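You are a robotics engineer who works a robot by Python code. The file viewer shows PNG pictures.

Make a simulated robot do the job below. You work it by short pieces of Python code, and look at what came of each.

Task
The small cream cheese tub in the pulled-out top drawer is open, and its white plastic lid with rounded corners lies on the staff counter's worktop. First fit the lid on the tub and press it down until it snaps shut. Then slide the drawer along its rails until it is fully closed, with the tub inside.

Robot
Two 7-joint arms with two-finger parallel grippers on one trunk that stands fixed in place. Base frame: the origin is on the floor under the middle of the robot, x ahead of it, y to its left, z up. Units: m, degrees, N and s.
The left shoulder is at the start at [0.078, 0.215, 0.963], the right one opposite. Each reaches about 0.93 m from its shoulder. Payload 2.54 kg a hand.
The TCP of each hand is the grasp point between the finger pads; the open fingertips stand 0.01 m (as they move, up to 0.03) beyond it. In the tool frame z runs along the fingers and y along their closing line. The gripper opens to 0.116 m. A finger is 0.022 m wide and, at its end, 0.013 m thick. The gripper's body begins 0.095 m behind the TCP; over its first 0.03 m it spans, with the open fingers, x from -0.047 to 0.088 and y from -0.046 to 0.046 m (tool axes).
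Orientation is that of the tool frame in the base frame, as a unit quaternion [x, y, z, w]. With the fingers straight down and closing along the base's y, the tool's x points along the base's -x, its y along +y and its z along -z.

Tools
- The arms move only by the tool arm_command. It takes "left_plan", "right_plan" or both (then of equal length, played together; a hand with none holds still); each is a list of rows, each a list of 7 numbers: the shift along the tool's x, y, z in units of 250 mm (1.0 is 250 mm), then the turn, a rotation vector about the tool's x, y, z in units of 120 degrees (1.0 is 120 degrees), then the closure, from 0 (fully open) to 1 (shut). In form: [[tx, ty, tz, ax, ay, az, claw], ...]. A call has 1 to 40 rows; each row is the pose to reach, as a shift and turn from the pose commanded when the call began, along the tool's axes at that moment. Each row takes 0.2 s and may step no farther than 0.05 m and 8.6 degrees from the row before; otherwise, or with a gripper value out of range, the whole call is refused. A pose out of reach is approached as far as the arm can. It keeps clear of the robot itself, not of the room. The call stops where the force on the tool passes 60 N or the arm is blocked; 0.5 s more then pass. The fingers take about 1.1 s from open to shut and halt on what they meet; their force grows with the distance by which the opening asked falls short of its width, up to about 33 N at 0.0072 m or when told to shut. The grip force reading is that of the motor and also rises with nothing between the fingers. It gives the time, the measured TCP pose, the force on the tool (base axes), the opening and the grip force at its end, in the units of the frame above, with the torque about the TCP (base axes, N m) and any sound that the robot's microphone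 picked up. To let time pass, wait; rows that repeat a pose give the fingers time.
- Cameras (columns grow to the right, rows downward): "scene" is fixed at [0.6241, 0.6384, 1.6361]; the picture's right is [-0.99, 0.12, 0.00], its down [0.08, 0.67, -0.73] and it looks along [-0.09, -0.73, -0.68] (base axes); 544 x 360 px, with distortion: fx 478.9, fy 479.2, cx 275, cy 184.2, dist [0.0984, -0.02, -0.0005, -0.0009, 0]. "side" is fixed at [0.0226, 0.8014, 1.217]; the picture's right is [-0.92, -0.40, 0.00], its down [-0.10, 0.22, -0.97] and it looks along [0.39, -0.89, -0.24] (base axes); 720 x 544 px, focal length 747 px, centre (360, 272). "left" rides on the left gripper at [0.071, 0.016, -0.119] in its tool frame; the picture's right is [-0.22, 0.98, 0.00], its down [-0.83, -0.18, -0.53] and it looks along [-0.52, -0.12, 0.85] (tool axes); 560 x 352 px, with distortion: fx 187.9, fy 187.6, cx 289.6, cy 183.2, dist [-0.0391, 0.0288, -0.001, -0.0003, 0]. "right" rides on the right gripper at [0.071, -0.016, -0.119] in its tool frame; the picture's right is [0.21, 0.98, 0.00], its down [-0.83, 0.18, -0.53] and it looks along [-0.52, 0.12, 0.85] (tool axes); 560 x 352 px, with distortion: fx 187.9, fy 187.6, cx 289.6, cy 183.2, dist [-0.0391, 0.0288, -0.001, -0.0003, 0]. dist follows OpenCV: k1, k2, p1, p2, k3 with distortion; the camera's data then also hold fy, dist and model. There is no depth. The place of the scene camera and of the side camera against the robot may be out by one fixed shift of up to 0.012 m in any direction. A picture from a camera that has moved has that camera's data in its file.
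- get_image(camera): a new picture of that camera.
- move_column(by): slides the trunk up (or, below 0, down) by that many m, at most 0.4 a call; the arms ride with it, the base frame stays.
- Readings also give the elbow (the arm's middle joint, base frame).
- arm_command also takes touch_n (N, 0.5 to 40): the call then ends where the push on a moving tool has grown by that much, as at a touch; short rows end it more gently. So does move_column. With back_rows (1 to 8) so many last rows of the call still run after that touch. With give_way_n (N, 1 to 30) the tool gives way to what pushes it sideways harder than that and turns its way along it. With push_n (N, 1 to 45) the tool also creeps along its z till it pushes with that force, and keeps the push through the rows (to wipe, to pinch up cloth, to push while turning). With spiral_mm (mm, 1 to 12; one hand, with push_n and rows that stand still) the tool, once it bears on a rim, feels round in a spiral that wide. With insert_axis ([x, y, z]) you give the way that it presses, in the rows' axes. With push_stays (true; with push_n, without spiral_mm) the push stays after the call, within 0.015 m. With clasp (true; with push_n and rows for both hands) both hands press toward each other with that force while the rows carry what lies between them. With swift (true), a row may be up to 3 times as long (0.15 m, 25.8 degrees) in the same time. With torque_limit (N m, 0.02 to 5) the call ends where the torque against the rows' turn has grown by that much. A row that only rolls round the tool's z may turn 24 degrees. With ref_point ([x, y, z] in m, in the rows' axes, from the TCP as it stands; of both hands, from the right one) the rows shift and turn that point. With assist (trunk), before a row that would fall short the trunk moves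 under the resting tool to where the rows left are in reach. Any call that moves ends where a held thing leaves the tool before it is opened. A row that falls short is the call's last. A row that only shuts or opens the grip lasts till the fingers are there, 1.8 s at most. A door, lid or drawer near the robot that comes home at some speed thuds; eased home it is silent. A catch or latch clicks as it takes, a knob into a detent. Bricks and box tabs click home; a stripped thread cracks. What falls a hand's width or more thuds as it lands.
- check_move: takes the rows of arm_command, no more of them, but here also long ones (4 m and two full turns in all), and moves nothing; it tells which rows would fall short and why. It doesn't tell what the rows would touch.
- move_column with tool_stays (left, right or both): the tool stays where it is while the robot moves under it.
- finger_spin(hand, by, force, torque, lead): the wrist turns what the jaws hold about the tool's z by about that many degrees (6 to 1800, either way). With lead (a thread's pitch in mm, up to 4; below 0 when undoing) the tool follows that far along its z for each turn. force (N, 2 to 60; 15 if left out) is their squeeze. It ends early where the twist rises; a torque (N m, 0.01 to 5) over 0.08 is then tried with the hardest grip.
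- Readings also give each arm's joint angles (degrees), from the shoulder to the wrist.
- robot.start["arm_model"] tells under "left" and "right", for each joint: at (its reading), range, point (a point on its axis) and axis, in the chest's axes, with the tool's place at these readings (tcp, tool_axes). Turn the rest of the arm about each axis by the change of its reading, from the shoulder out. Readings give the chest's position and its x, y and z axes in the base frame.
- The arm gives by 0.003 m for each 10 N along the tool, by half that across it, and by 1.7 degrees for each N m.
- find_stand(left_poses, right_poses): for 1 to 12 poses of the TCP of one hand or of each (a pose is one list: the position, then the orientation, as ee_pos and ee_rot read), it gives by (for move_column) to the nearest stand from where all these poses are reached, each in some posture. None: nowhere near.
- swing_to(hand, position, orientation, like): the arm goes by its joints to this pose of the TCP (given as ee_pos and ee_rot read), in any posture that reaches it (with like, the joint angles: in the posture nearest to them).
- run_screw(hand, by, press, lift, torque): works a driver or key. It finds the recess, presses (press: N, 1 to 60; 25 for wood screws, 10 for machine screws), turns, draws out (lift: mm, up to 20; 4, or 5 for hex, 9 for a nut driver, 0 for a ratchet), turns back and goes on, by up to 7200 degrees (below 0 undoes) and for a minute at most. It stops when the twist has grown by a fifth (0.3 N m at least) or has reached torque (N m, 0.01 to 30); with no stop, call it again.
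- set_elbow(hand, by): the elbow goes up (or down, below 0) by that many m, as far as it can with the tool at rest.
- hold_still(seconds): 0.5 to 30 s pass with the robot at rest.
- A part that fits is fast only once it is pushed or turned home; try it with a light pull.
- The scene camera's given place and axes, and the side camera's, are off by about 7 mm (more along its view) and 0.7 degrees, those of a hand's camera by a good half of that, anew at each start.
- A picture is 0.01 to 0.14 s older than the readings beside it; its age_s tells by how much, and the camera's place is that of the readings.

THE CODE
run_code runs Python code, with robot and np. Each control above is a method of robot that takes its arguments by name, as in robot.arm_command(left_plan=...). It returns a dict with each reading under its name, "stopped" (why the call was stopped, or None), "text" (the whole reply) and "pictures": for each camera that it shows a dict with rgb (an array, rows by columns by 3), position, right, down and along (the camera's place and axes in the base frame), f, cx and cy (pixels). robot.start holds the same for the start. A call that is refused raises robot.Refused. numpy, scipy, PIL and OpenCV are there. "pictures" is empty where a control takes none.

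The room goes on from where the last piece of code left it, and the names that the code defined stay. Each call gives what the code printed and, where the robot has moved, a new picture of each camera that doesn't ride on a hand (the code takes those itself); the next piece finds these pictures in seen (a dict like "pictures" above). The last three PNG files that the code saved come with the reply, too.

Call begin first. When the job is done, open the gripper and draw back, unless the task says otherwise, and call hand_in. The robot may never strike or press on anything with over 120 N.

Request:
begin()

```text
The code runs in /workdir/runs/start0.
clock: 0.0
left_ee_pos: [0.4245, 0.2289, 1.199]
left_ee_rot: [0.0, 1.0, 0.0, -0.001]
left_force: [0.7, 0.8, -0.2]
left_torque: [0.0, -0.02, 0.02]
left_gripper_width: 0.1161
left_finger_force: 0.0
left_joint angles: [169.1, 26.5, -138.2, 71.2, -30.1, 115.2, -152.3]
left_elbow: [0.1562, 0.3612, 1.275]
right_ee_pos: [0.32, -0.0941, 1.199]
right_ee_rot: [0.001, 1.0, 0.002, 0.002]
right_force: [0.5, 0.5, -0.5]
right_torque: [0.01, -0.02, -0.03]
right_gripper_width: 0.1161
right_finger_force: 0.0
right_joint angles: [164.4, 26.4, -107.4, 83.2, -25.2, 115.2, -118.2]
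right_elbow: [0.1719, -0.3523, 1.274]
trunk travel left (down, up): [-0.2, 0.089]
chest position: [0.0475, 0.0004, 0.963]
chest axes: [[1.0, -0.0004, 0.0], [0.0004, 1.0, 0.0], [0.0, 0.0, 1.0]]
at 0 s; pictures: scene, side
```

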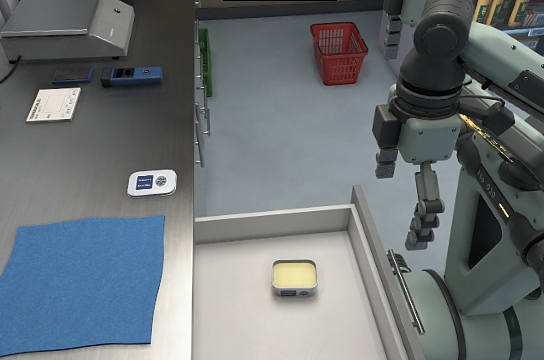

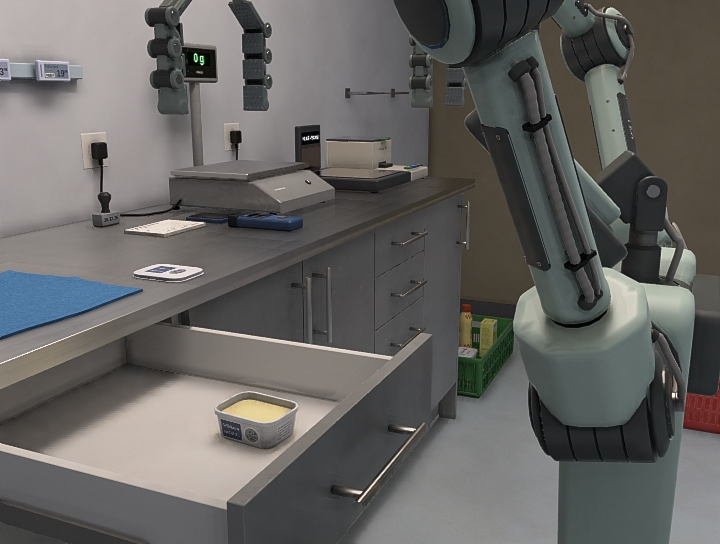

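```python
from PIL import Image
import cv2, json
print(robot.start.keys())
for k,v in robot.start['pictures'].items():
    print(k,{a:(b if a!='rgb' else b.shape) for a,b in v.items()})
print(robot.start['arm_model'])
def save(p,name,s=2,crop=None):
    im=p['rgb'] if isinstance(p,dict) else p
    if crop: im=im[crop[1]:crop[3],crop[0]:crop[2]]
    im=cv2.resize(np.ascontiguousarray(im),None,fx=s,fy=s,interpolation=cv2.INTER_CUBIC)
    Image.fromarray(im).save(name)
L=robot.get_image(camera='left'); R=robot.get_image(camera='right')
print(L['text'])
print({a:(b if a!='rgb' else b.shape) for a,b in L['pictures']['left'].items()})
save(L['pictures']['left'],'l.png');save(R['pictures']['right'],'r.png')
save(robot.start['pictures']['scene'],'s.png',2)
```

```text
dict_keys(['stopped', 'text', 'clock', 'left_ee_pos', 'left_ee_rot', 'left_force', 'left_torque', 'left_gripper_width', 'left_finger_force', 'left_joint angles', 'left_elbow', 'right_ee_pos', 'right_ee_rot', 'right_force', 'right_torque', 'right_gripper_width', 'right_finger_force', 'right_joint angles', 'right_elbow', 'trunk travel left (down, up)', 'chest position', 'chest axes', 'pictures', 'arm_model'])
scene {'position': array([0.6241, 0.6384, 1.6361]), 'right': array([-0.9932,  0.1167,  0.    ]), 'down': array([ 0.0793,  0.6749, -0.7336]), 'along': array([-0.0856, -0.7286, -0.6796]), 'f': 478.9, 'cx': 275.0, 'cy': 184.2, 'fy': 479.2, 'dist': array([ 0.0984, -0.02  , -0.0005, -0.0009,  0.    ]), 'model': 'radial', 'age_s': 0.06, 'rgb': (360, 544, 3)}
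right {'position': array([ 0.2505, -0.1088,  1.3184]), 'right': array([-0.2121,  0.9773,  0.0012]), 'down': array([0.8253, 0.1785, 0.5358]), 'along': array([ 0.5234,  0.1146, -0.8444]), 'f': 187.9, 'cx': 289.6, 'cy': 183.2, 'fy': 187.6, 'dist': array([-0.0391,  0.0288, -0.001 , -0.0003,  0.    ]), 'model': 'radial', 'age_s': 0.041, 'rgb': (352, 560, 3)}
left {'position': array([0.3526, 0.2439, 1.3183]), 'right': array([2.154e-01, 9.766e-01, 2.000e-04]), 'down': array([ 0.8259, -0.1822,  0.5335]), 'along': array([ 0.521 , -0.1148, -0.8458]), 'f': 187.9, 'cx': 289.6, 'cy': 183.2, 'fy': 187.6, 'dist': array([-0.0391,  0.0288, -0.001 , -0.0003,  0.    ]), 'model': 'radial', 'age_s': 0.034, 'rgb': (352, 560, 3)}
side {'position': array([0.0226, 0.8014, 1.217 ]), 'right': array([-0.9153, -0.4027,  0.    ]), 'down': array([-0.0964,  0.2192, -0.9709]), 'along': array([ 0.3909, -0.8887, -0.2395]), 'f': 747.3, 'cx': 360.0, 'cy': 272.0, 'age_s': 0.125, 'rgb': (544, 720, 3)}
{'left': {'at': [169.08, 26.51, -138.25, 71.22, -30.05, 115.16, -152.33], 'range': [[-66.0, 170.0], [-23.0, 147.0], [-147.0, 147.0], [2.0, 144.0], [-164.0, 164.0], [-115.0, 115.0], [-172.0, 172.0]], 'point': [[0.03, 0.1506, 0.0], [0.03, 0.215, 0.0], [0.0478, 0.2619, 0.0923], [0.1051, 0.3593, 0.3105], [0.1905, 0.3259, 0.3725], [0.3757, 0.2286, 0.4708], [0.3758, 0.2286, 0.4158]], 'axis': [[0.0, -1.0, 0.0], [-0.9819, 0.0, 0.1895], [-0.1696, -0.4464, -0.8786], [0.5907, 0.6676, -0.4532], [-0.8014, 0.4205, -0.4253], [0.4646, 0.8855, 0.0001], [-0.0002, 0.0, 1.0]], 'slides': [False, False, False, False, False, False, False], 'tcp': [0.3758, 0.2286, 0.2358], 'tool_axes': [[-1.0, 0.0003, -0.0002], [0.0003, 1.0, 0.0], [0.0002, 0.0, -1.0]]}, 'right': {'at': [164.4, 26.36, -107.43, 83.16, -25.23, 115.16, -118.23], 'range': [[-66.0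, 170.0], [-23.0, 147.0], [-147.0, 147.0], [2.0, 144.0], [-164.0, 164.0], [-115.0, 115.0], [-172.0, 172.0]], 'point': [[0.03, -0.1506, 0.0], [0.03, -0.215, 0.0], [0.0553, -0.2616, 0.0906], [0.1224, -0.3533, 0.3086], [0.1728, -0.2776, 0.3715], [0.2719, -0.0936, 0.4704], [0.272, -0.0935, 0.4154]], 'axis': [[0.0, -1.0, 0.0], [0.9632, 0.0, -0.2689], [0.241, -0.4441, 0.863], [-0.8831, 0.2685, 0.3847], [0.4284, 0.7959, 0.4279], [-0.8804, 0.4742, -0.0006], [0.0019, 0.0024, -1.0]], 'slides': [False, False, False, False, False, False, False], 'tcp': [0.2723, -0.093, 0.2354], 'tool_axes': [[-1.0, 0.0012, -0.0019], [0.0012, 1.0, 0.0024], [0.0019, 0.0024, -1.0]]}}
taken
{'position': array([0.3526, 0.2439, 1.3183]), 'right': array([2.154e-01, 9.766e-01, 2.000e-04]), 'down': array([ 0.8259, -0.1822,  0.5335]), 'along': array([ 0.521 , -0.1148, -0.8458]), 'f': 187.9, 'cx': 289.6, 'cy': 183.2, 'fy': 187.6, 'dist': array([-0.0391,  0.0288, -0.001 , -0.0003,  0.    ]), 'model': 'radial', 'age_s': 0.034, 'rgb': (352, 560, 3)}
at 0 s; pictures: l.png, r.png, s.png
```

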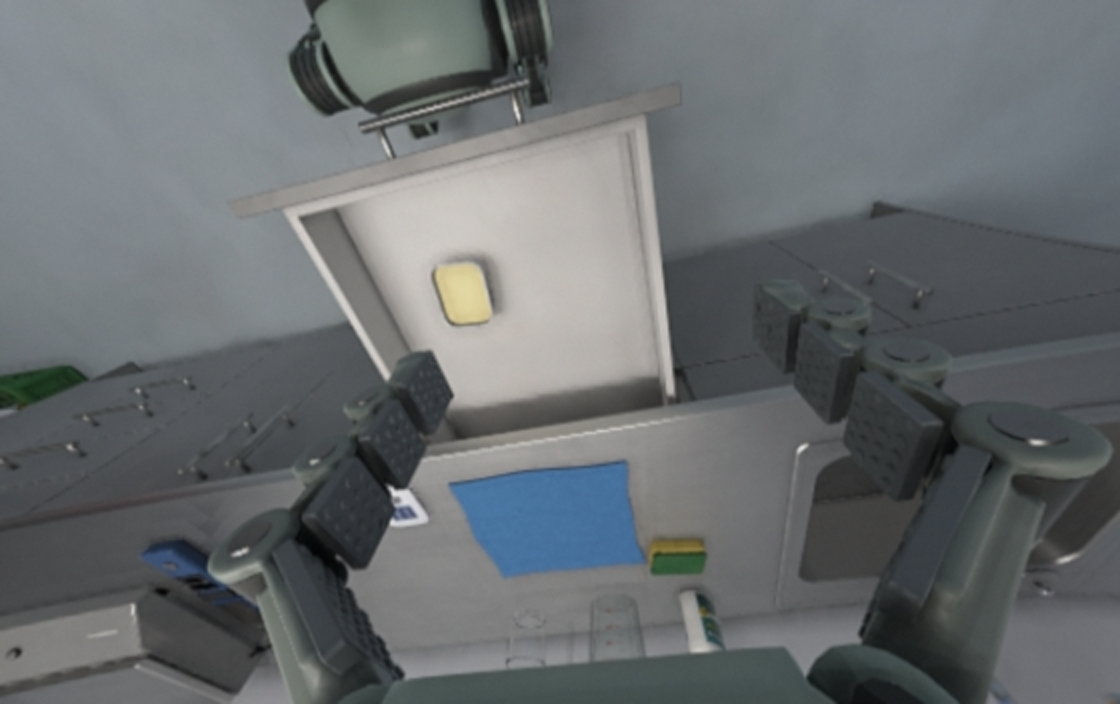

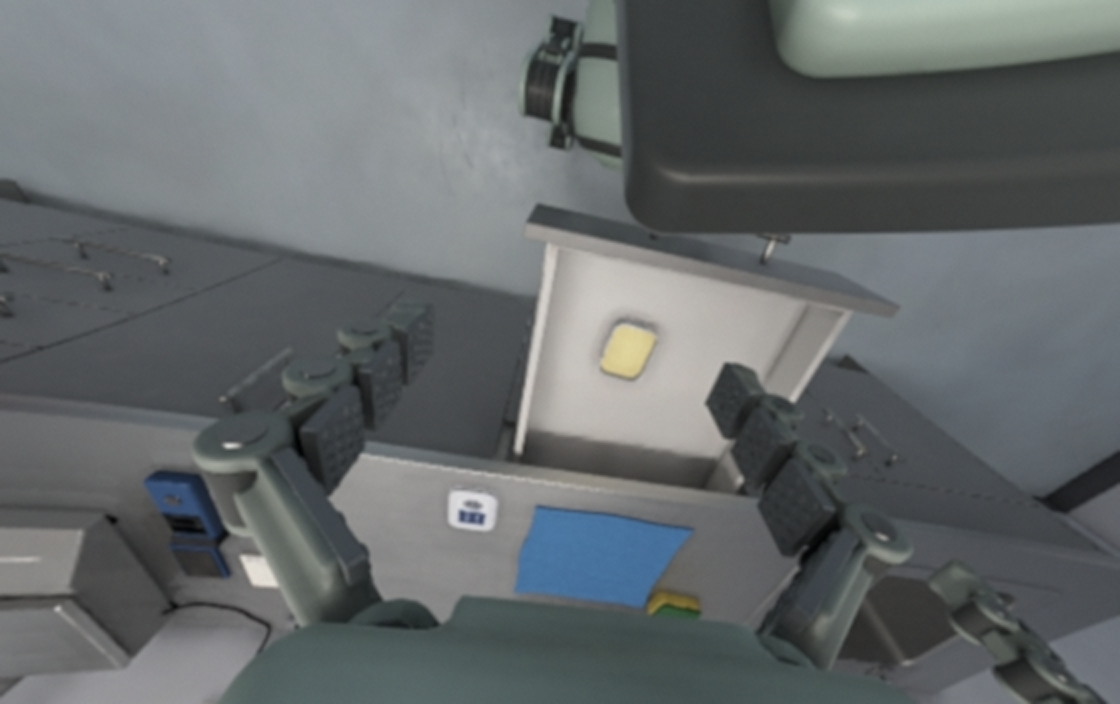

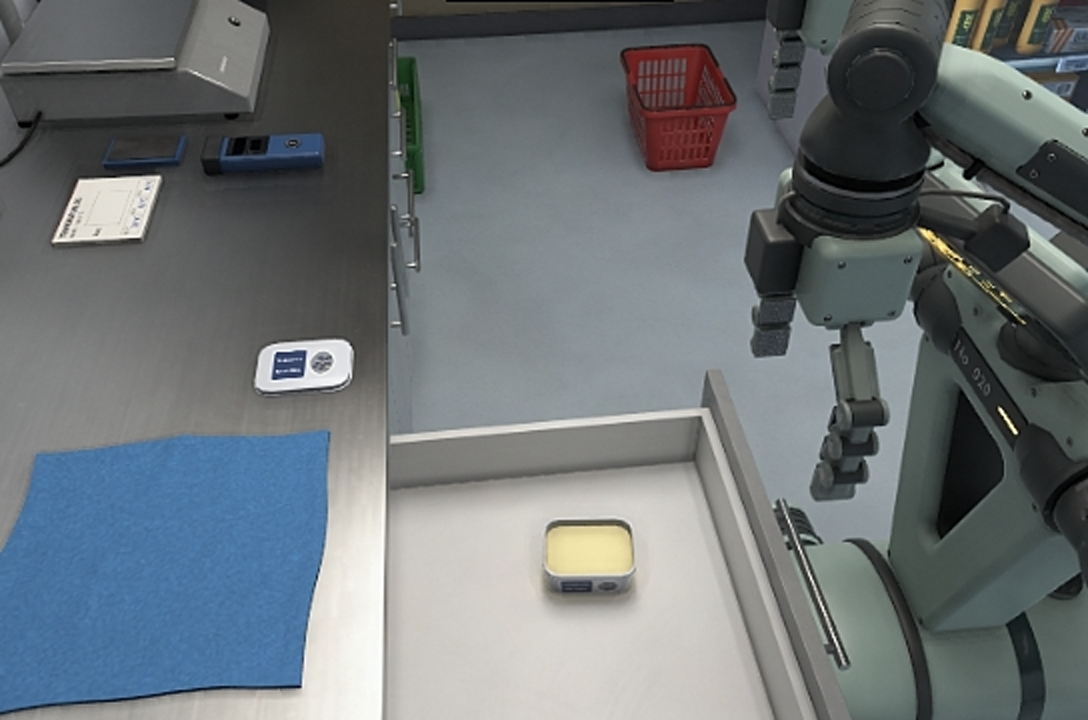

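```python
from scipy.spatial.transform import Rotation as Rot
def Kd(p):
    K=np.array([[p['f'],0,p['cx']],[0,p.get('fy',p['f']),p['cy']],[0,0,1.]])
    return K,np.array(p.get('dist',np.zeros(5)),float)
def ray(p,uv):
    K,d=Kd(p)
    n=cv2.undistortPointsIter(np.array([[uv]],float),K,d,None,None,(3,100,1e-9))[0,0]
    v=n[0]*p['right']+n[1]*p['down']+p['along']
    return np.array(p['position']),v/np.linalg.norm(v)
def proj(p,X):
    K,d=Kd(p); X=np.atleast_2d(X)-p['position']
    Xc=np.stack([X@p['right'],X@p['down'],X@p['along']],1)
    return cv2.projectPoints(Xc.astype(float),np.zeros(3),np.zeros(3),K,d)[0][:,0]
def tri(obs):
    A=np.zeros((3,3));b=np.zeros(3);rs=[]
    for p,uv in obs:
        o,v=ray(p,uv);M=np.eye(3)-np.outer(v,v);A+=M;b+=M@o;rs.append((o,M))
    X=np.linalg.solve(A,b)
    return X.round(4),[round(float(np.linalg.norm(M@(X-o))),4) for o,M in rs]
def onz(p,uv,z):
    o,v=ray(p,uv);return o+v*(z-o[2])/v[2]
P0=robot.start['pictures']
S,D,Lc,Rc=P0['scene'],P0['side'],P0['left'],P0['right']
print('lid',tri([(S,(152,182)),(D,(168.5,271)),(Rc,(236,255))]))
print('tub',tri([(S,(294.7,274)),(D,(256,408)),(Rc,(314,175)),(Lc,(231,146.5))]))
print('drawer front corner right',tri([(S,(357,185)),(D,(427,334)),(Lc,(116,103))]))
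save(S,'a.png',8,(110,150,200,215));save(S,'b.png',8,(250,240,340,315));save(D,'c.png',4,(110,240,330,470))
```

```text
lid (array([ 0.8002, -0.1685,  0.9239]), [0.0034, 0.0046, 0.005])
tub (array([0.5123, 0.0318, 0.8101]), [0.002, 0.0035, 0.008, 0.0067])
drawer front corner right (array([ 0.3389, -0.1451,  0.8807]), [0.0026, 0.0028, 0.0032])
at 0 s; pictures: a.png, b.png, c.png
```

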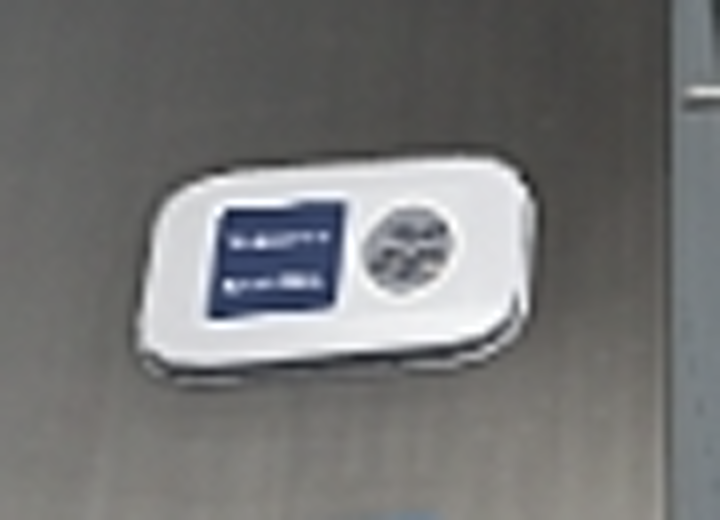

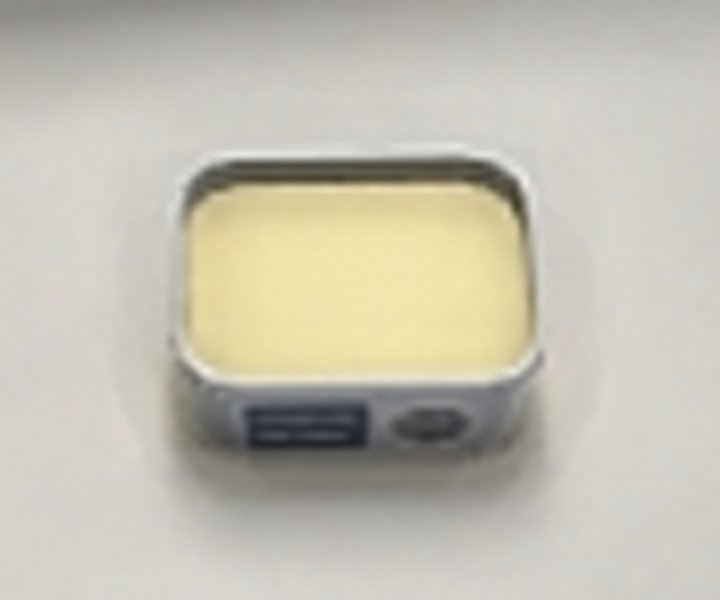

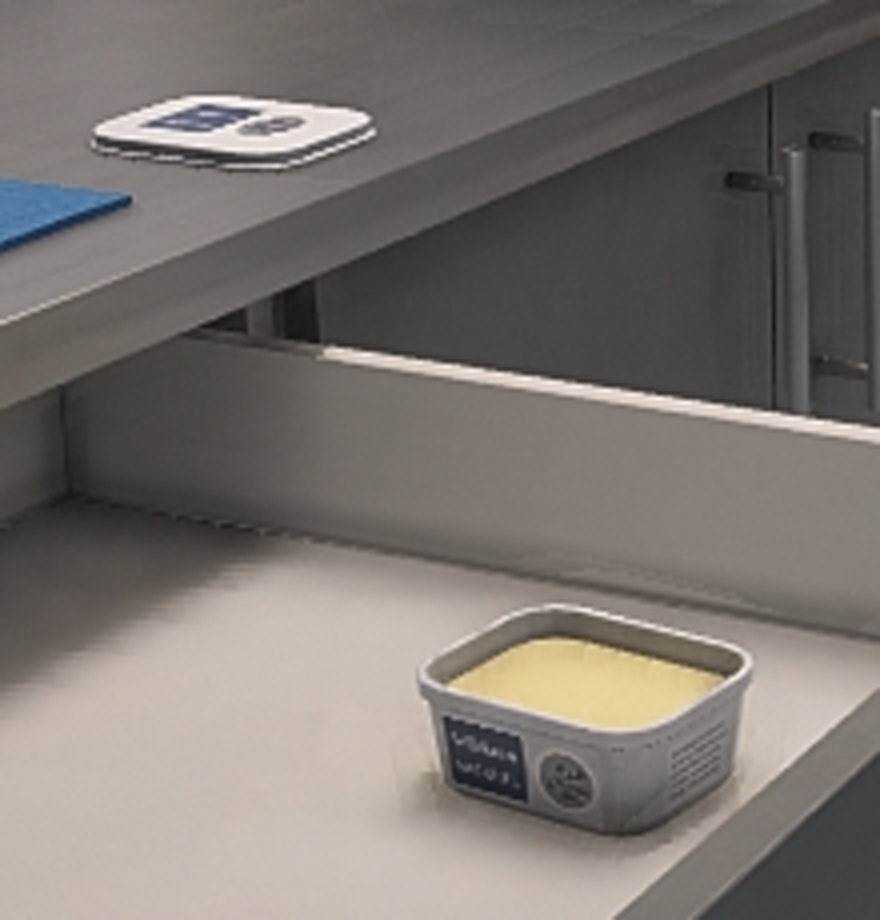

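```python
def Rt(tilt=0,yaw=0,roll=0):
    # fingers down; tilt>0: fingers lean toward +x; yaw about base z
    R0=Rot.from_quat([0,1,0,0])
    return Rot.from_euler('z',yaw,degrees=True)*Rot.from_euler('y',-tilt,degrees=True)*Rot.from_euler('x',roll,degrees=True)*R0
print(Rt(20).as_matrix().round(2))
for t in (0,10,15,20,25,30):
    r=robot.find_stand(right_poses=[[0.80,-0.168,0.935]+list(Rt(t,10).as_quat()),[0.80,-0.168,0.98]+list(Rt(t,10).as_quat()),[0.512,0.03,0.83]+list(Rt(t).as_quat())])
    print(t,r['text'])
for uv in [(136,172),(171,169),(133,195),(168,194)]: print(onz(S,uv,0.924).round(3))
print('edge',[onz(S,uv,0.918).round(3) for uv in [(194,10),(193.5,200),(192,355)]])
print('tub',[onz(S,uv,0.818).round(3) for uv in [(271.5,274),(317.5,273),(294,258.5),(295,288)]])
print('handle',tri([(S,(390,251)),(D,(423,426)),(Lc,(180,63.5))]),tri([(S,(422,333)),(D,(359,501)),(Lc,(264,42))]))
print('front left',tri([(D,(236,503)),(Lc,(340,47)),(Rc,(447,153))]))
```

```text
[[-0.94  0.    0.34]
 [ 0.    1.    0.  ]
 [-0.34  0.   -0.94]]
0 by: None
10 by: None
15 by: None
20 by: None
25 by: None
30 by: 0.0
[ 0.838 -0.201  0.924]
[ 0.761 -0.202  0.924]
[ 0.837 -0.127  0.924]
[ 0.764 -0.121  0.924]
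edge [array([ 0.712, -1.066,  0.918]), array([ 0.711, -0.103,  0.918]), array([0.71 , 0.247, 0.918])]
tub [array([0.56 , 0.034, 0.818]), array([0.465, 0.043, 0.818]), array([ 0.508, -0.001,  0.818]), array([0.517, 0.074, 0.818])]
handle (array([ 0.2937, -0.0015,  0.8129]), [0.0019, 0.0025, 0.0017]) (array([0.2951, 0.1971, 0.8186]), [0.0019, 0.0054, 0.0038])
front left (array([0.3454, 0.3349, 0.8782]), [0.0053, 0.0101, 0.0091])
at 0 s; pictures: scene, side
```

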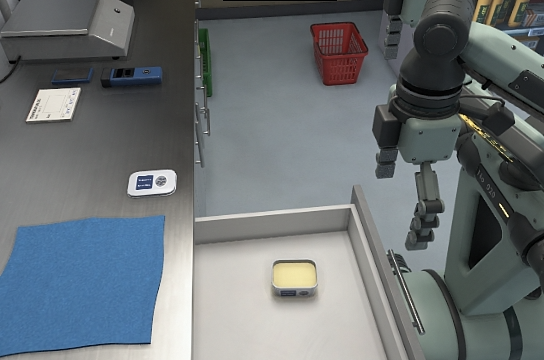

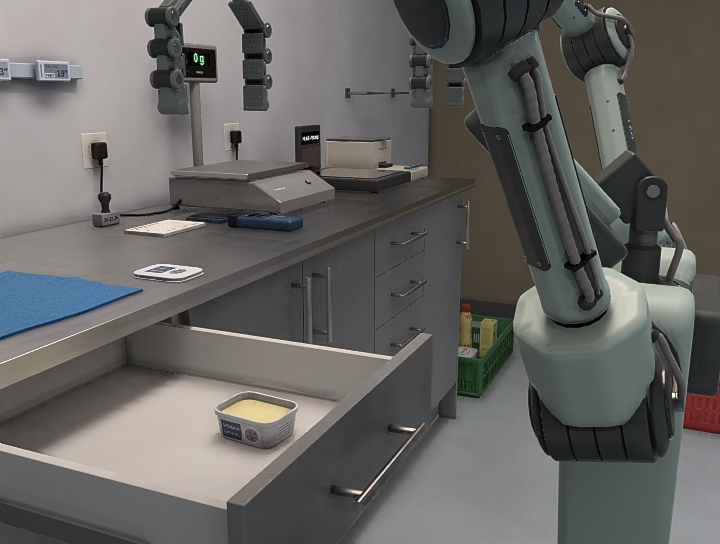

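```python
def Rf(tilt=0,yaw=0,roll=0): return Rt(tilt,yaw,roll)*Rot.from_euler('z',180,degrees=True)
for nm,F in (('n',Rt),('f',Rf)):
  for t in (20,24,27,30,35):
    out=[]
    for p,y in (([0.80,-0.165,0.935],-3),([0.80,-0.165,0.98],-3),([0.512,0.035,0.83],-7),([0.512,0.035,0.98],-7)):
        out.append(robot.find_stand(right_poses=[p+list(F(t,y).as_quat())])['text'])
    print(nm,t,out)
```

```text
n 20 ['by: None', 'by: None', 'by: 0.0', 'by: 0.0']
n 24 ['by: 0.0', 'by: None', 'by: 0.0', 'by: 0.0']
n 27 ['by: 0.0', 'by: None', 'by: 0.0', 'by: 0.0']
n 30 ['by: 0.0', 'by: 0.0', 'by: 0.0', 'by: 0.0']
n 35 ['by: 0.0', 'by: 0.0', 'by: 0.0', 'by: 0.0']
f 20 ['by: None', 'by: None', 'by: 0.0', 'by: 0.0']
f 24 ['by: 0.0', 'by: None', 'by: 0.0', 'by: 0.0']
f 27 ['by: 0.0', 'by: None', 'by: 0.0', 'by: 0.0']
f 30 ['by: 0.0', 'by: 0.0', 'by: 0.0', 'by: 0.0']
f 35 ['by: 0.0', 'by: 0.0', 'by: 0.0', 'by: 0.0']
at 0 s; pictures: scene, side
```

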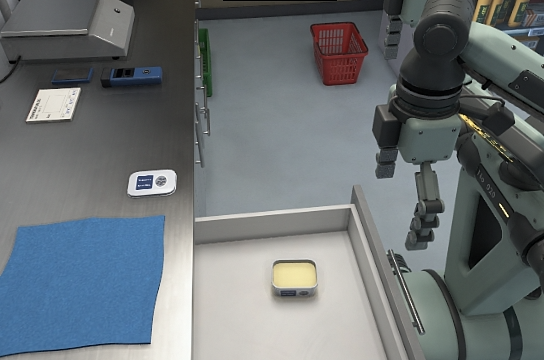

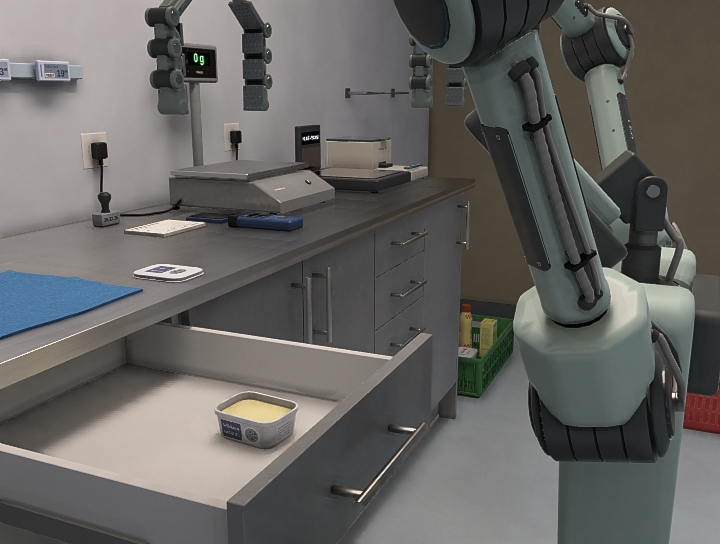

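```python
st=dict(robot.start)
claw={'left':0.,'right':0.}
def upd(r):
    for k,v in r.items():
        if k!='pictures': st[k]=v
    return r
def pose(h): return np.array(st[h+'_ee_pos'],float),Rot.from_quat(st[h+'_ee_rot'])
def rows_to(h,wps,step=0.03,astep=6,c=None,start=None):
    p0,R0=start or pose(h); pp,Rp=p0,R0; rows=[]
    c=claw[h] if c is None else c
    for p,Rw in wps:
        p=np.array(p,float); Rw=Rp if Rw is None else Rw
        rv=(Rp.inv()*Rw).as_rotvec()
        n=max(1,int(np.ceil(max(np.linalg.norm(p-pp)/step,np.degrees(np.linalg.norm(rv))/astep))))
        for i in range(1,n+1):
            pi=pp+(p-pp)*i/n; Ri=Rp*Rot.from_rotvec(rv*i/n)
            rows.append([float(x) for x in list(R0.inv().apply(pi-p0)/0.25)+list(np.degrees((R0.inv()*Ri).as_rotvec())/120)+[c]])
        pp,Rp=p,Rw
    return rows
def brief(h,r):
    p,R=pose(h);M=R.as_matrix()
    print(h,'t',r.get('clock'),'stop:',r['stopped'],'pos',p.round(4),'z',M[:,2].round(3),'y',M[:,1].round(3),'F',r.get(h+'_force'),'T',r.get(h+'_torque'),'w',r.get(h+'_gripper_width'),'ff',r.get(h+'_finger_force'),'q',r.get(h+'_joint angles'),'chest',r.get('chest position'))
    for l in r['text'].split('\n'):
        if not l.startswith(('left_','right_','clock','trunk','chest')): print('   >',l)
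def go(h,p,R=None,step=0.03,astep=6,c=None,hold=0,via=(),**kw):
    rows=rows_to(h,list(via)+[(p,R)],step,astep,c); rows+= [rows[-1]]*hold
    if c is not None: claw[h]=c
    r=upd(robot.arm_command(**{h+'_plan':rows},**kw)); brief(h,r); return r
def chk(h,wps):
    print(robot.check_move(**{h+'_plan':rows_to(h,wps,0.06,15)})['text'])
def img(c): return robot.get_image(camera=c)['pictures'][c]
Rm=Rt(25)*Rot.from_euler('z',90,degrees=True)
chk('right',[([0.5,-0.15,1.15],Rm),([0.6,-0.17,1.1],Rf(30))])
```

```text
every row is in reach
at 0 s; pictures: scene, side
```

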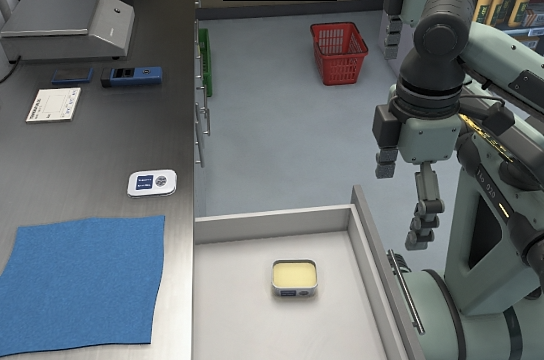

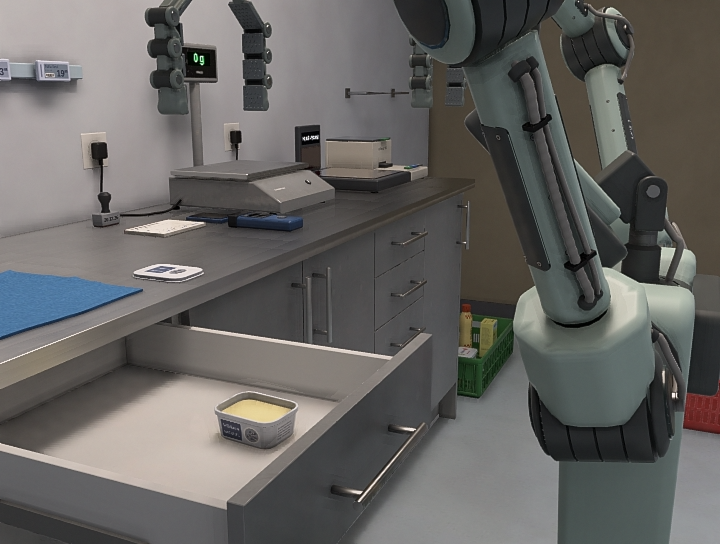

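```python
go('right',[0.5,-0.15,1.15],Rm)
go('right',[0.62,-0.17,1.08],Rf(30))
A1=img('right');save(A1,'r.png')
```

```text
right t 3.7 stop: None pos [ 0.5017 -0.149   1.1502] z [ 0.421 -0.004 -0.907] y [ 0.907 -0.     0.421] F [-0.3, -0.1, 0.8] T [-0.02, -0.02, -0.02] w 0.1161 ff 0.0 q [155.8, 34.2, -111.6, 89.3, -57.3, 94.2, -40.1] chest [0.0475, 0.0004, 0.9631]
   > right joints allow a turn about the tool's z of: [220.0, -140.0]
right t 7.4 stop: None pos [ 0.6189 -0.1688  1.0798] z [ 0.497  0.004 -0.868] y [ 0.003 -1.    -0.003] F [-1.4, -0.3, -0.2] T [0.04, -0.03, -0.02] w 0.1161 ff 0.1 q [147.2, 32.8, -120.7, 85.7, -65.4, 77.6, 43.9] chest [0.0474, 0.0003, 0.963]
   > right joints allow a turn about the tool's z of: [140.0, -220.0]
at 7 s; pictures: scene, side, r.png
```

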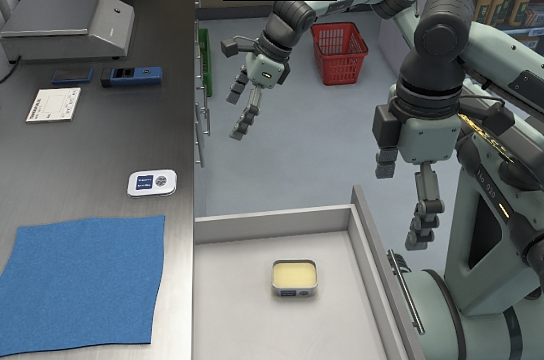

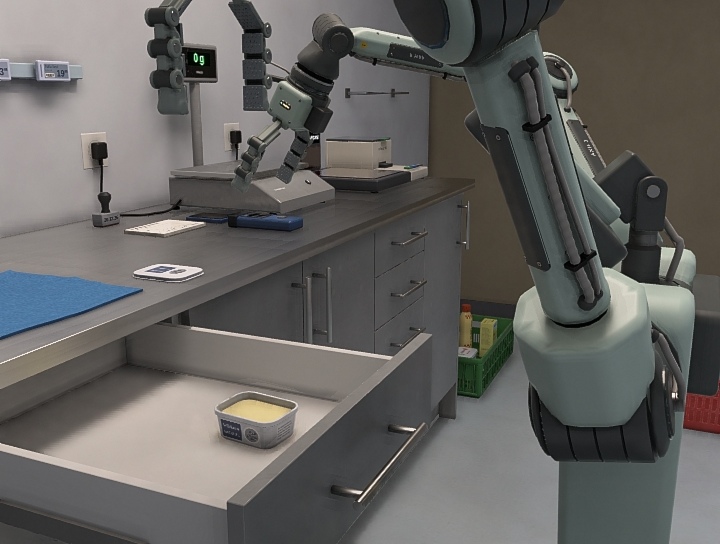

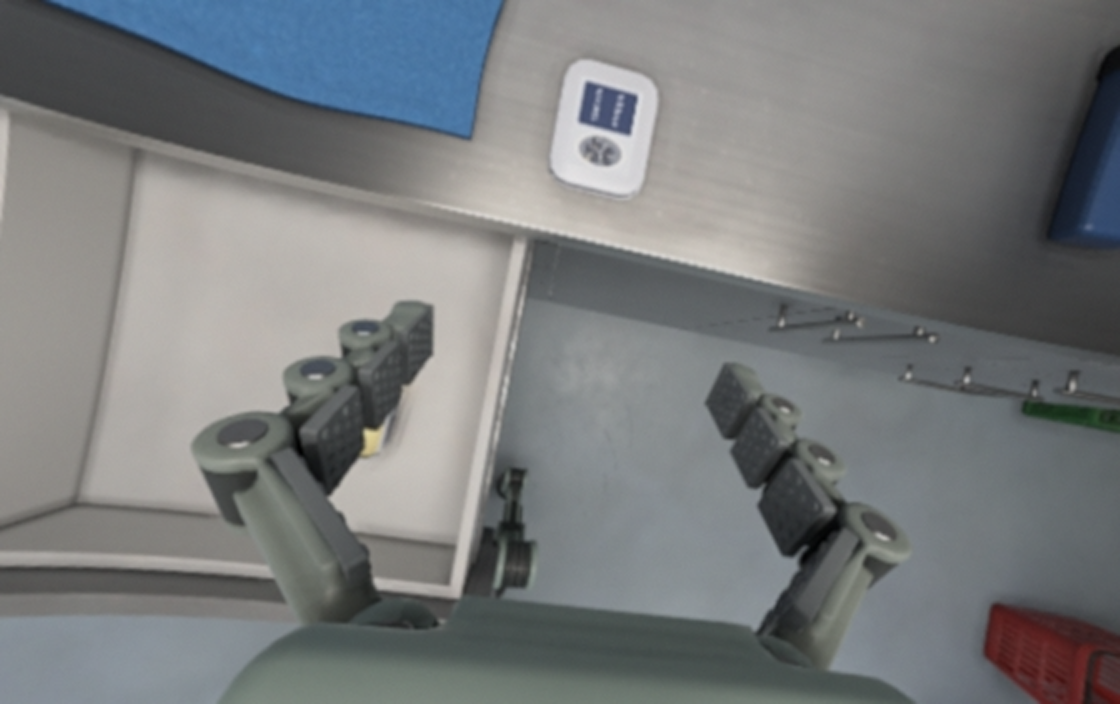

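```python
TV=[]
for p in ([0.57,0.03,0.97],[0.515,0.03,0.89],[0.47,0.03,0.92],[0.51,0.075,0.92],[0.51,-0.01,0.92]):
    go('right',p,Rf(30,-6),hold=1); TV.append(img('right'))
    if len(TV)==2: F2={'scene':img('scene'),'side':img('side')}
save(TV[1],'r.png');save(np.vstack([np.hstack([TV[0]['rgb'],TV[2]['rgb']]),np.hstack([TV[3]['rgb'],TV[4]['rgb']])]),'r2.png',1.3);save(F2['side'],'d.png',3,(120,200,440,500))
```

```text
right t 9.7 stop: None pos [0.5706 0.031  0.968 ] z [ 0.496 -0.053 -0.867] y [-0.106 -0.994  0.001] F [0.8, 1.1, 0.1] T [-0.01, -0.02, -0.01] w 0.1161 ff 0.1 q [142.9, 9.0, -118.7, 93.7, -67.7, 68.6, 79.4] chest [0.048, -0.0004, 0.9627]
   > right joints allow a turn about the tool's z of: [110.0, -250.0]
right t 10.8 stop: None pos [0.515  0.0287 0.8891] z [ 0.501 -0.056 -0.863] y [-0.108 -0.994  0.002] F [-0.8, -0.3, -0.1] T [0.01, -0.02, 0.02] w 0.1161 ff 0.1 q [144.2, 8.0, -122.0, 109.9, -74.0, 59.9, 95.5] chest [0.048, -0.0004, 0.9631]
   > right joints allow a turn about the tool's z of: [110.0, -270.0]
right t 11.8 stop: None pos [0.4695 0.0288 0.9205] z [ 0.495 -0.049 -0.868] y [-0.105 -0.995 -0.003] F [-0.1, 0.0, 0.0] T [0.0, 0.01, 0.04] w 0.1161 ff 0.1 q [149.2, 10.5, -116.9, 114.2, -69.0, 63.8, 96.4] chest [0.0481, -0.0006, 0.963]
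   > right joints allow a turn about the tool's z of: [90.0, -270.0]
right t 12.9 stop: None pos [0.5101 0.0762 0.9213] z [ 0.498 -0.051 -0.866] y [-0.096 -0.995  0.003] F [-0.3, 0.1, -0.4] T [0.01, 0.0, 0.03] w 0.1161 ff 0.0 q [144.0, 2.9, -116.7, 101.8, -69.0, 65.0, 92.7] chest [0.048, -0.0005, 0.9631]
   > right joints allow a turn about the tool's z of: [110.0, -270.0]
right t 14.2 stop: None pos [ 0.5086 -0.0115  0.9182] z [ 0.502 -0.053 -0.863] y [-0.109 -0.994 -0.003] F [0.2, 1.4, -0.4] T [-0.01, -0.01, -0.02] w 0.1161 ff 0.0 q [147.2, 15.4, -121.4, 113.0, -72.5, 62.8, 91.0] chest [0.048, -0.0007, 0.9631]
   > right joints allow a turn about the tool's z of: [100.0, -260.0]
at 14 s; pictures: scene, side, r.png, r2.png, d.png
```

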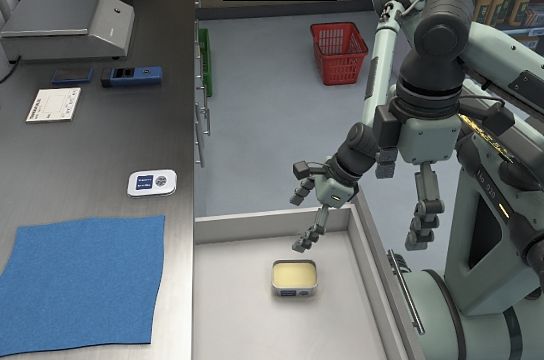

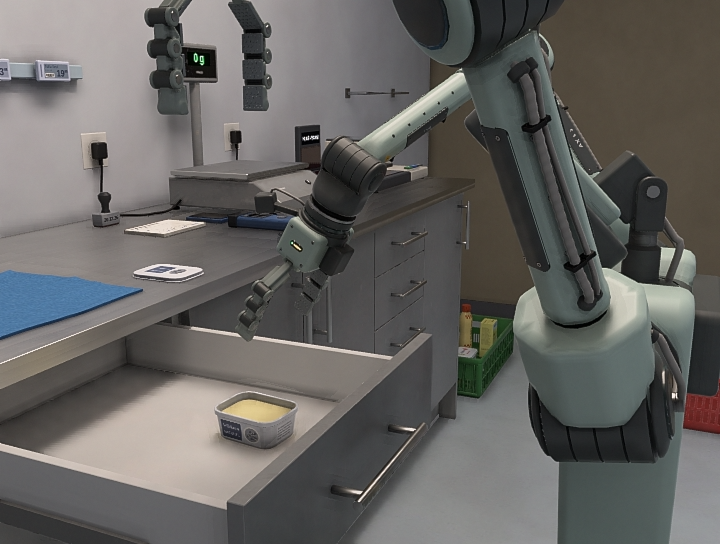

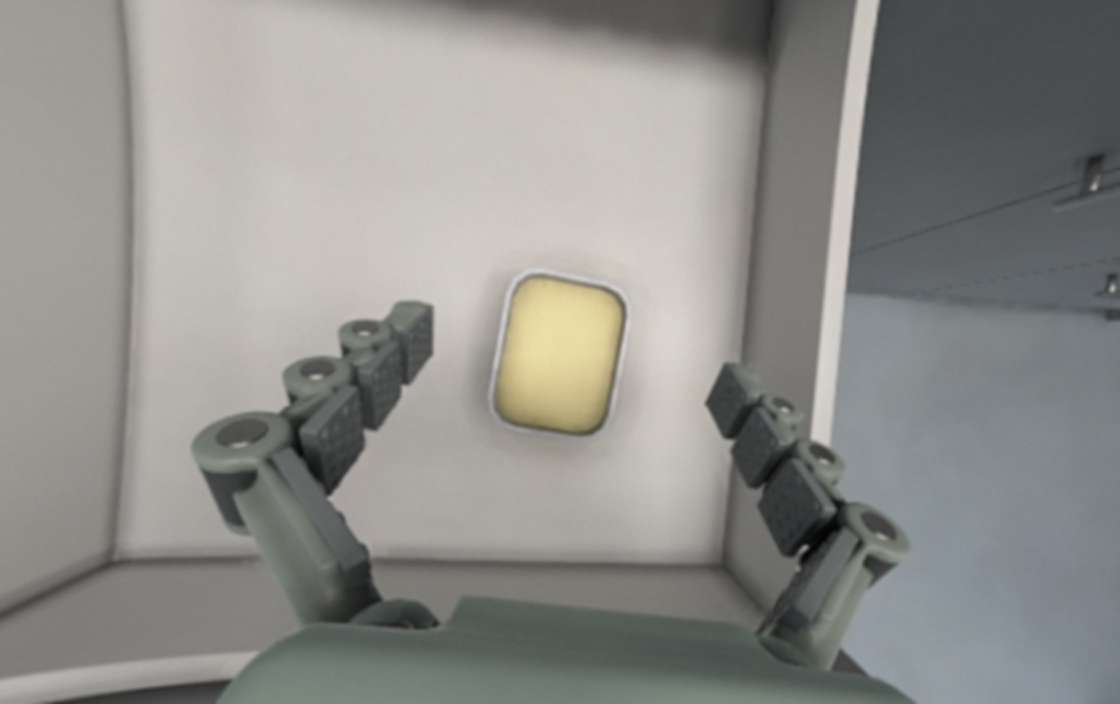

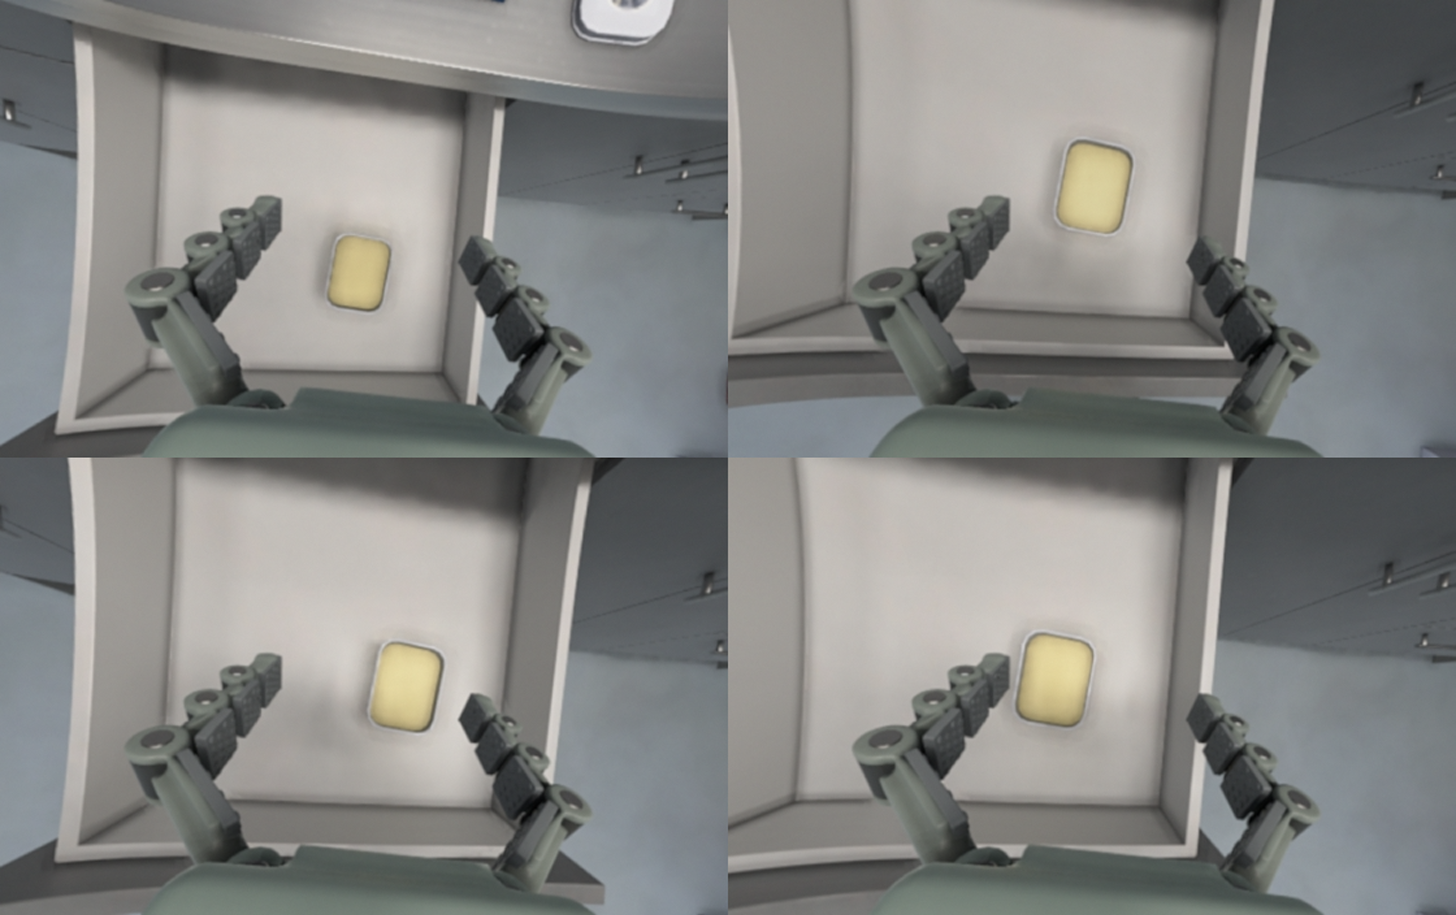

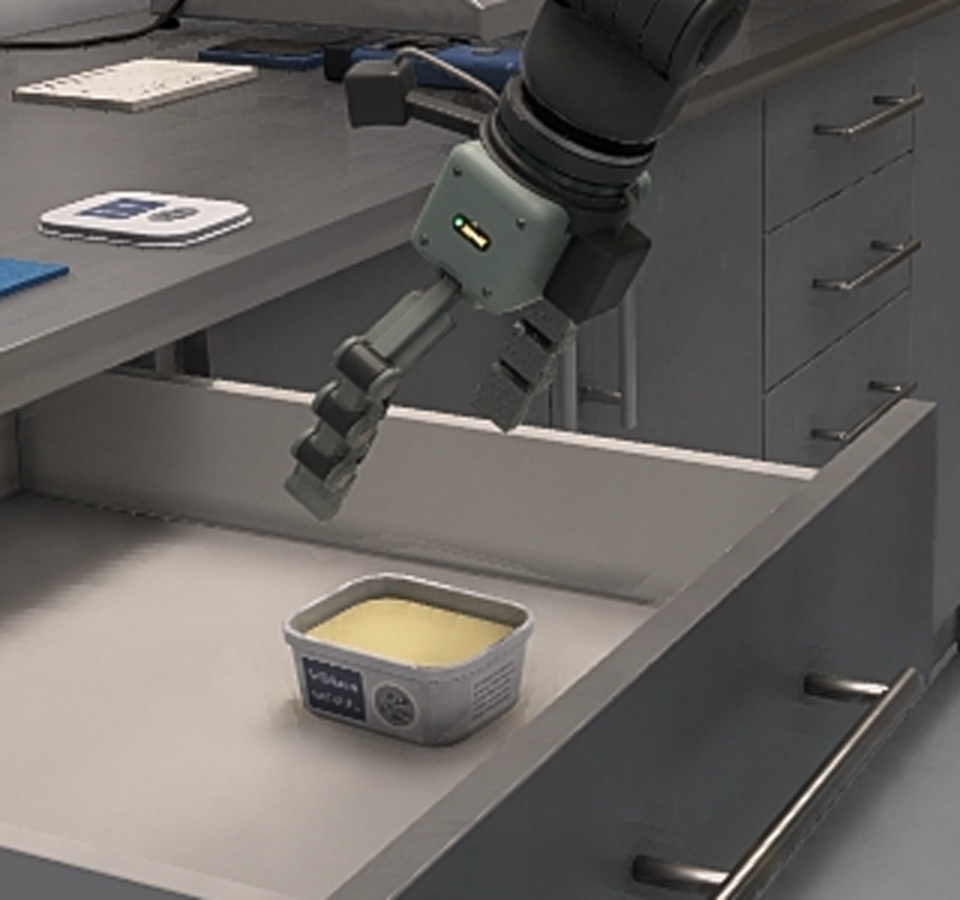

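```python
from scipy.optimize import least_squares
from scipy.ndimage import map_coordinates, gaussian_filter
def rr(a,b,r,n=8,m=5):
    P=[];N=[]
    for k,(sx,sy) in enumerate([(1,1),(-1,1),(-1,-1),(1,-1)]):
        c=np.array([sx*(a-r),sy*(b-r)])
        for t in np.linspace(k*90,(k+1)*90,m):
            d=np.array([np.cos(np.radians(t)),np.sin(np.radians(t))]);P.append(c+r*d);N.append(d)
        sx2,sy2=[(1,1),(-1,1),(-1,-1),(1,-1)][(k+1)%4];c2=np.array([sx2*(a-r),sy2*(b-r)])
        for s in np.linspace(0,1,n+2)[1:-1]:
            P.append(c+(c2-c)*s+r*d);N.append(d)
    return np.array(P),np.array(N)
def rr3(q,off=0):
    x,y,z,yaw,a,b,r=q[:7]
    P,N=rr(a,b,r);P=P+N*off
    Rm=Rot.from_euler('z',yaw,degrees=True)
    if len(q)>7: Rm=Rm*Rot.from_euler('xy',q[7:9],degrees=True)
    return Rm.apply(np.c_[P,np.zeros(len(P))])+[x,y,z]
def edges(p,q,mode,w=3,ch=None,thr=3):
    g=p['rgb'].astype(float); g=g.mean(2) if ch is None else g@np.array(ch,float)
    u=proj(p,rr3(q));n=proj(p,rr3(q,0.001))-u
    t=np.roll(u,-1,0)-np.roll(u,1,0);nn=np.c_[t[:,1],-t[:,0]];nn/=np.linalg.norm(nn,axis=1)[:,None];n=nn*np.sign((nn*n).sum(1))[:,None]
    s=np.arange(-w,w+.01,0.1);E=[];ok=[]
    for ui,ni in zip(u,n):
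        f=lambda o:map_coordinates(g,[(ui[1]+(s+o)*ni[1]),(ui[0]+(s+o)*ni[0])],order=3,prefilter=False)
        if mode=='up': v=f(.5)-f(-.5)
        elif mode=='down': v=f(-.5)-f(.5)
        elif mode=='ridge': v=f(0)-.5*(f(1.2)+f(-1.2))
        elif mode=='valley': v=-(f(0)-.5*(f(1.2)+f(-1.2)))
        i=v.argmax();E.append(ui+s[i]*ni);ok.append(0<i<len(s)-1 and v[i]>thr)
    return np.array(E),n,np.array(ok)
def fit(views,q,mode,free=range(7),ws=(4,3,2,1.5),masks=None,**kw):
    q=np.array(q,float);free=list(free)
    for w in ws:
        Es=[edges(p,q,mode,w,**kw) for p in views]
        if masks: Es=[(E,n,ok&m(E)) for (E,n,ok),m in zip(Es,masks)]
        def res(x):
            qq=q.copy();qq[free]=x
            return np.concatenate([((proj(p,rr3(qq))-E)*n).sum(1)[ok] for p,(E,n,ok) in zip(views,Es)])
        s=least_squares(res,q[free],loss='soft_l1',f_scale=0.3,x_scale=np.array([.001,.001,.001,1,.001,.001,.001,1,1])[free]);q[free]=s.x
    print(q.round(4),'rms',np.sqrt(np.mean(s.fun**2)).round(2),len(s.fun))
    return q
def ov(p,qs,s=8,half=55,c=None):
    if not isinstance(qs,list): qs=[qs]
    u0=proj(p,rr3(qs[0])).mean(0) if c is None else np.array(c)
    x0,y0=int(u0[0]-half),int(u0[1]-half)
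    M=np.array([[s,0,-x0*s],[0,s,-y0*s]],float)
    im=cv2.warpAffine(np.ascontiguousarray(p['rgb']),M,(2*half*s,2*half*s),flags=cv2.INTER_CUBIC)
    for q,col in zip(qs,[(255,0,0),(0,200,0),(0,0,255)]):
        for u in proj(p,rr3(q)): cv2.circle(im,(int(round((u[0]-x0)*s)),int(round((u[1]-y0)*s))),1,col,-1)
    return im
def sv(im,n): Image.fromarray(im).save(n)
def cen(p):
    g=p['rgb'].astype(float);m=((g[...,0]+g[...,1])/2-g[...,2]>45)&(g[...,1]>150)
    n,l,s,c=cv2.connectedComponentsWithStats(m.astype(np.uint8));i=1+s[1:,4].argmax();return c[i]
X,e=tri([(p,cen(p)) for p in TV]);print(X,e)
qt=fit(TV,[X[0],X[1],X[2]+0.008,-6,0.046,0.036,0.016],'ridge')
qti=fit(TV,qt-[0,0,0,0,.001,.001,.001],'up',ws=(2,1.5))
for p in TV: fit([p],qt,'ridge',free=[0,1,3],ws=(2,1.5))
sv(np.hstack([ov(TV[1],qt,6),ov(TV[3],qt,6)]),'a.png');sv(np.hstack([ov(S,qt,8,40),ov(D,qt,5,64)]),'b.png')
```

```text
[0.5178 0.0319 0.7952] [0.0016, 0.0029, 0.0017, 0.0005, 0.0006]
[ 0.5162  0.0313  0.8024 -5.9103  0.0478  0.0368  0.0189] rms 0.45 260
[ 0.5162  0.0312  0.8021 -5.9115  0.0464  0.0354  0.0178] rms 0.46 258
[ 0.5158  0.031   0.8024 -6.0471  0.0478  0.0368  0.0189] rms 0.31 52
[ 0.5177  0.031   0.8024 -5.8509  0.0478  0.0368  0.0189] rms 0.07 52
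[ 0.5159  0.0313  0.8024 -5.9051  0.0478  0.0368  0.0189] rms 0.09 52
[ 0.5164  0.0312  0.8024 -5.8991  0.0478  0.0368  0.0189] rms 0.22 52
[ 0.516   0.0315  0.8024 -5.836   0.0478  0.0368  0.0189] rms 0.08 52
at 14 s; pictures: a.png, b.png
```

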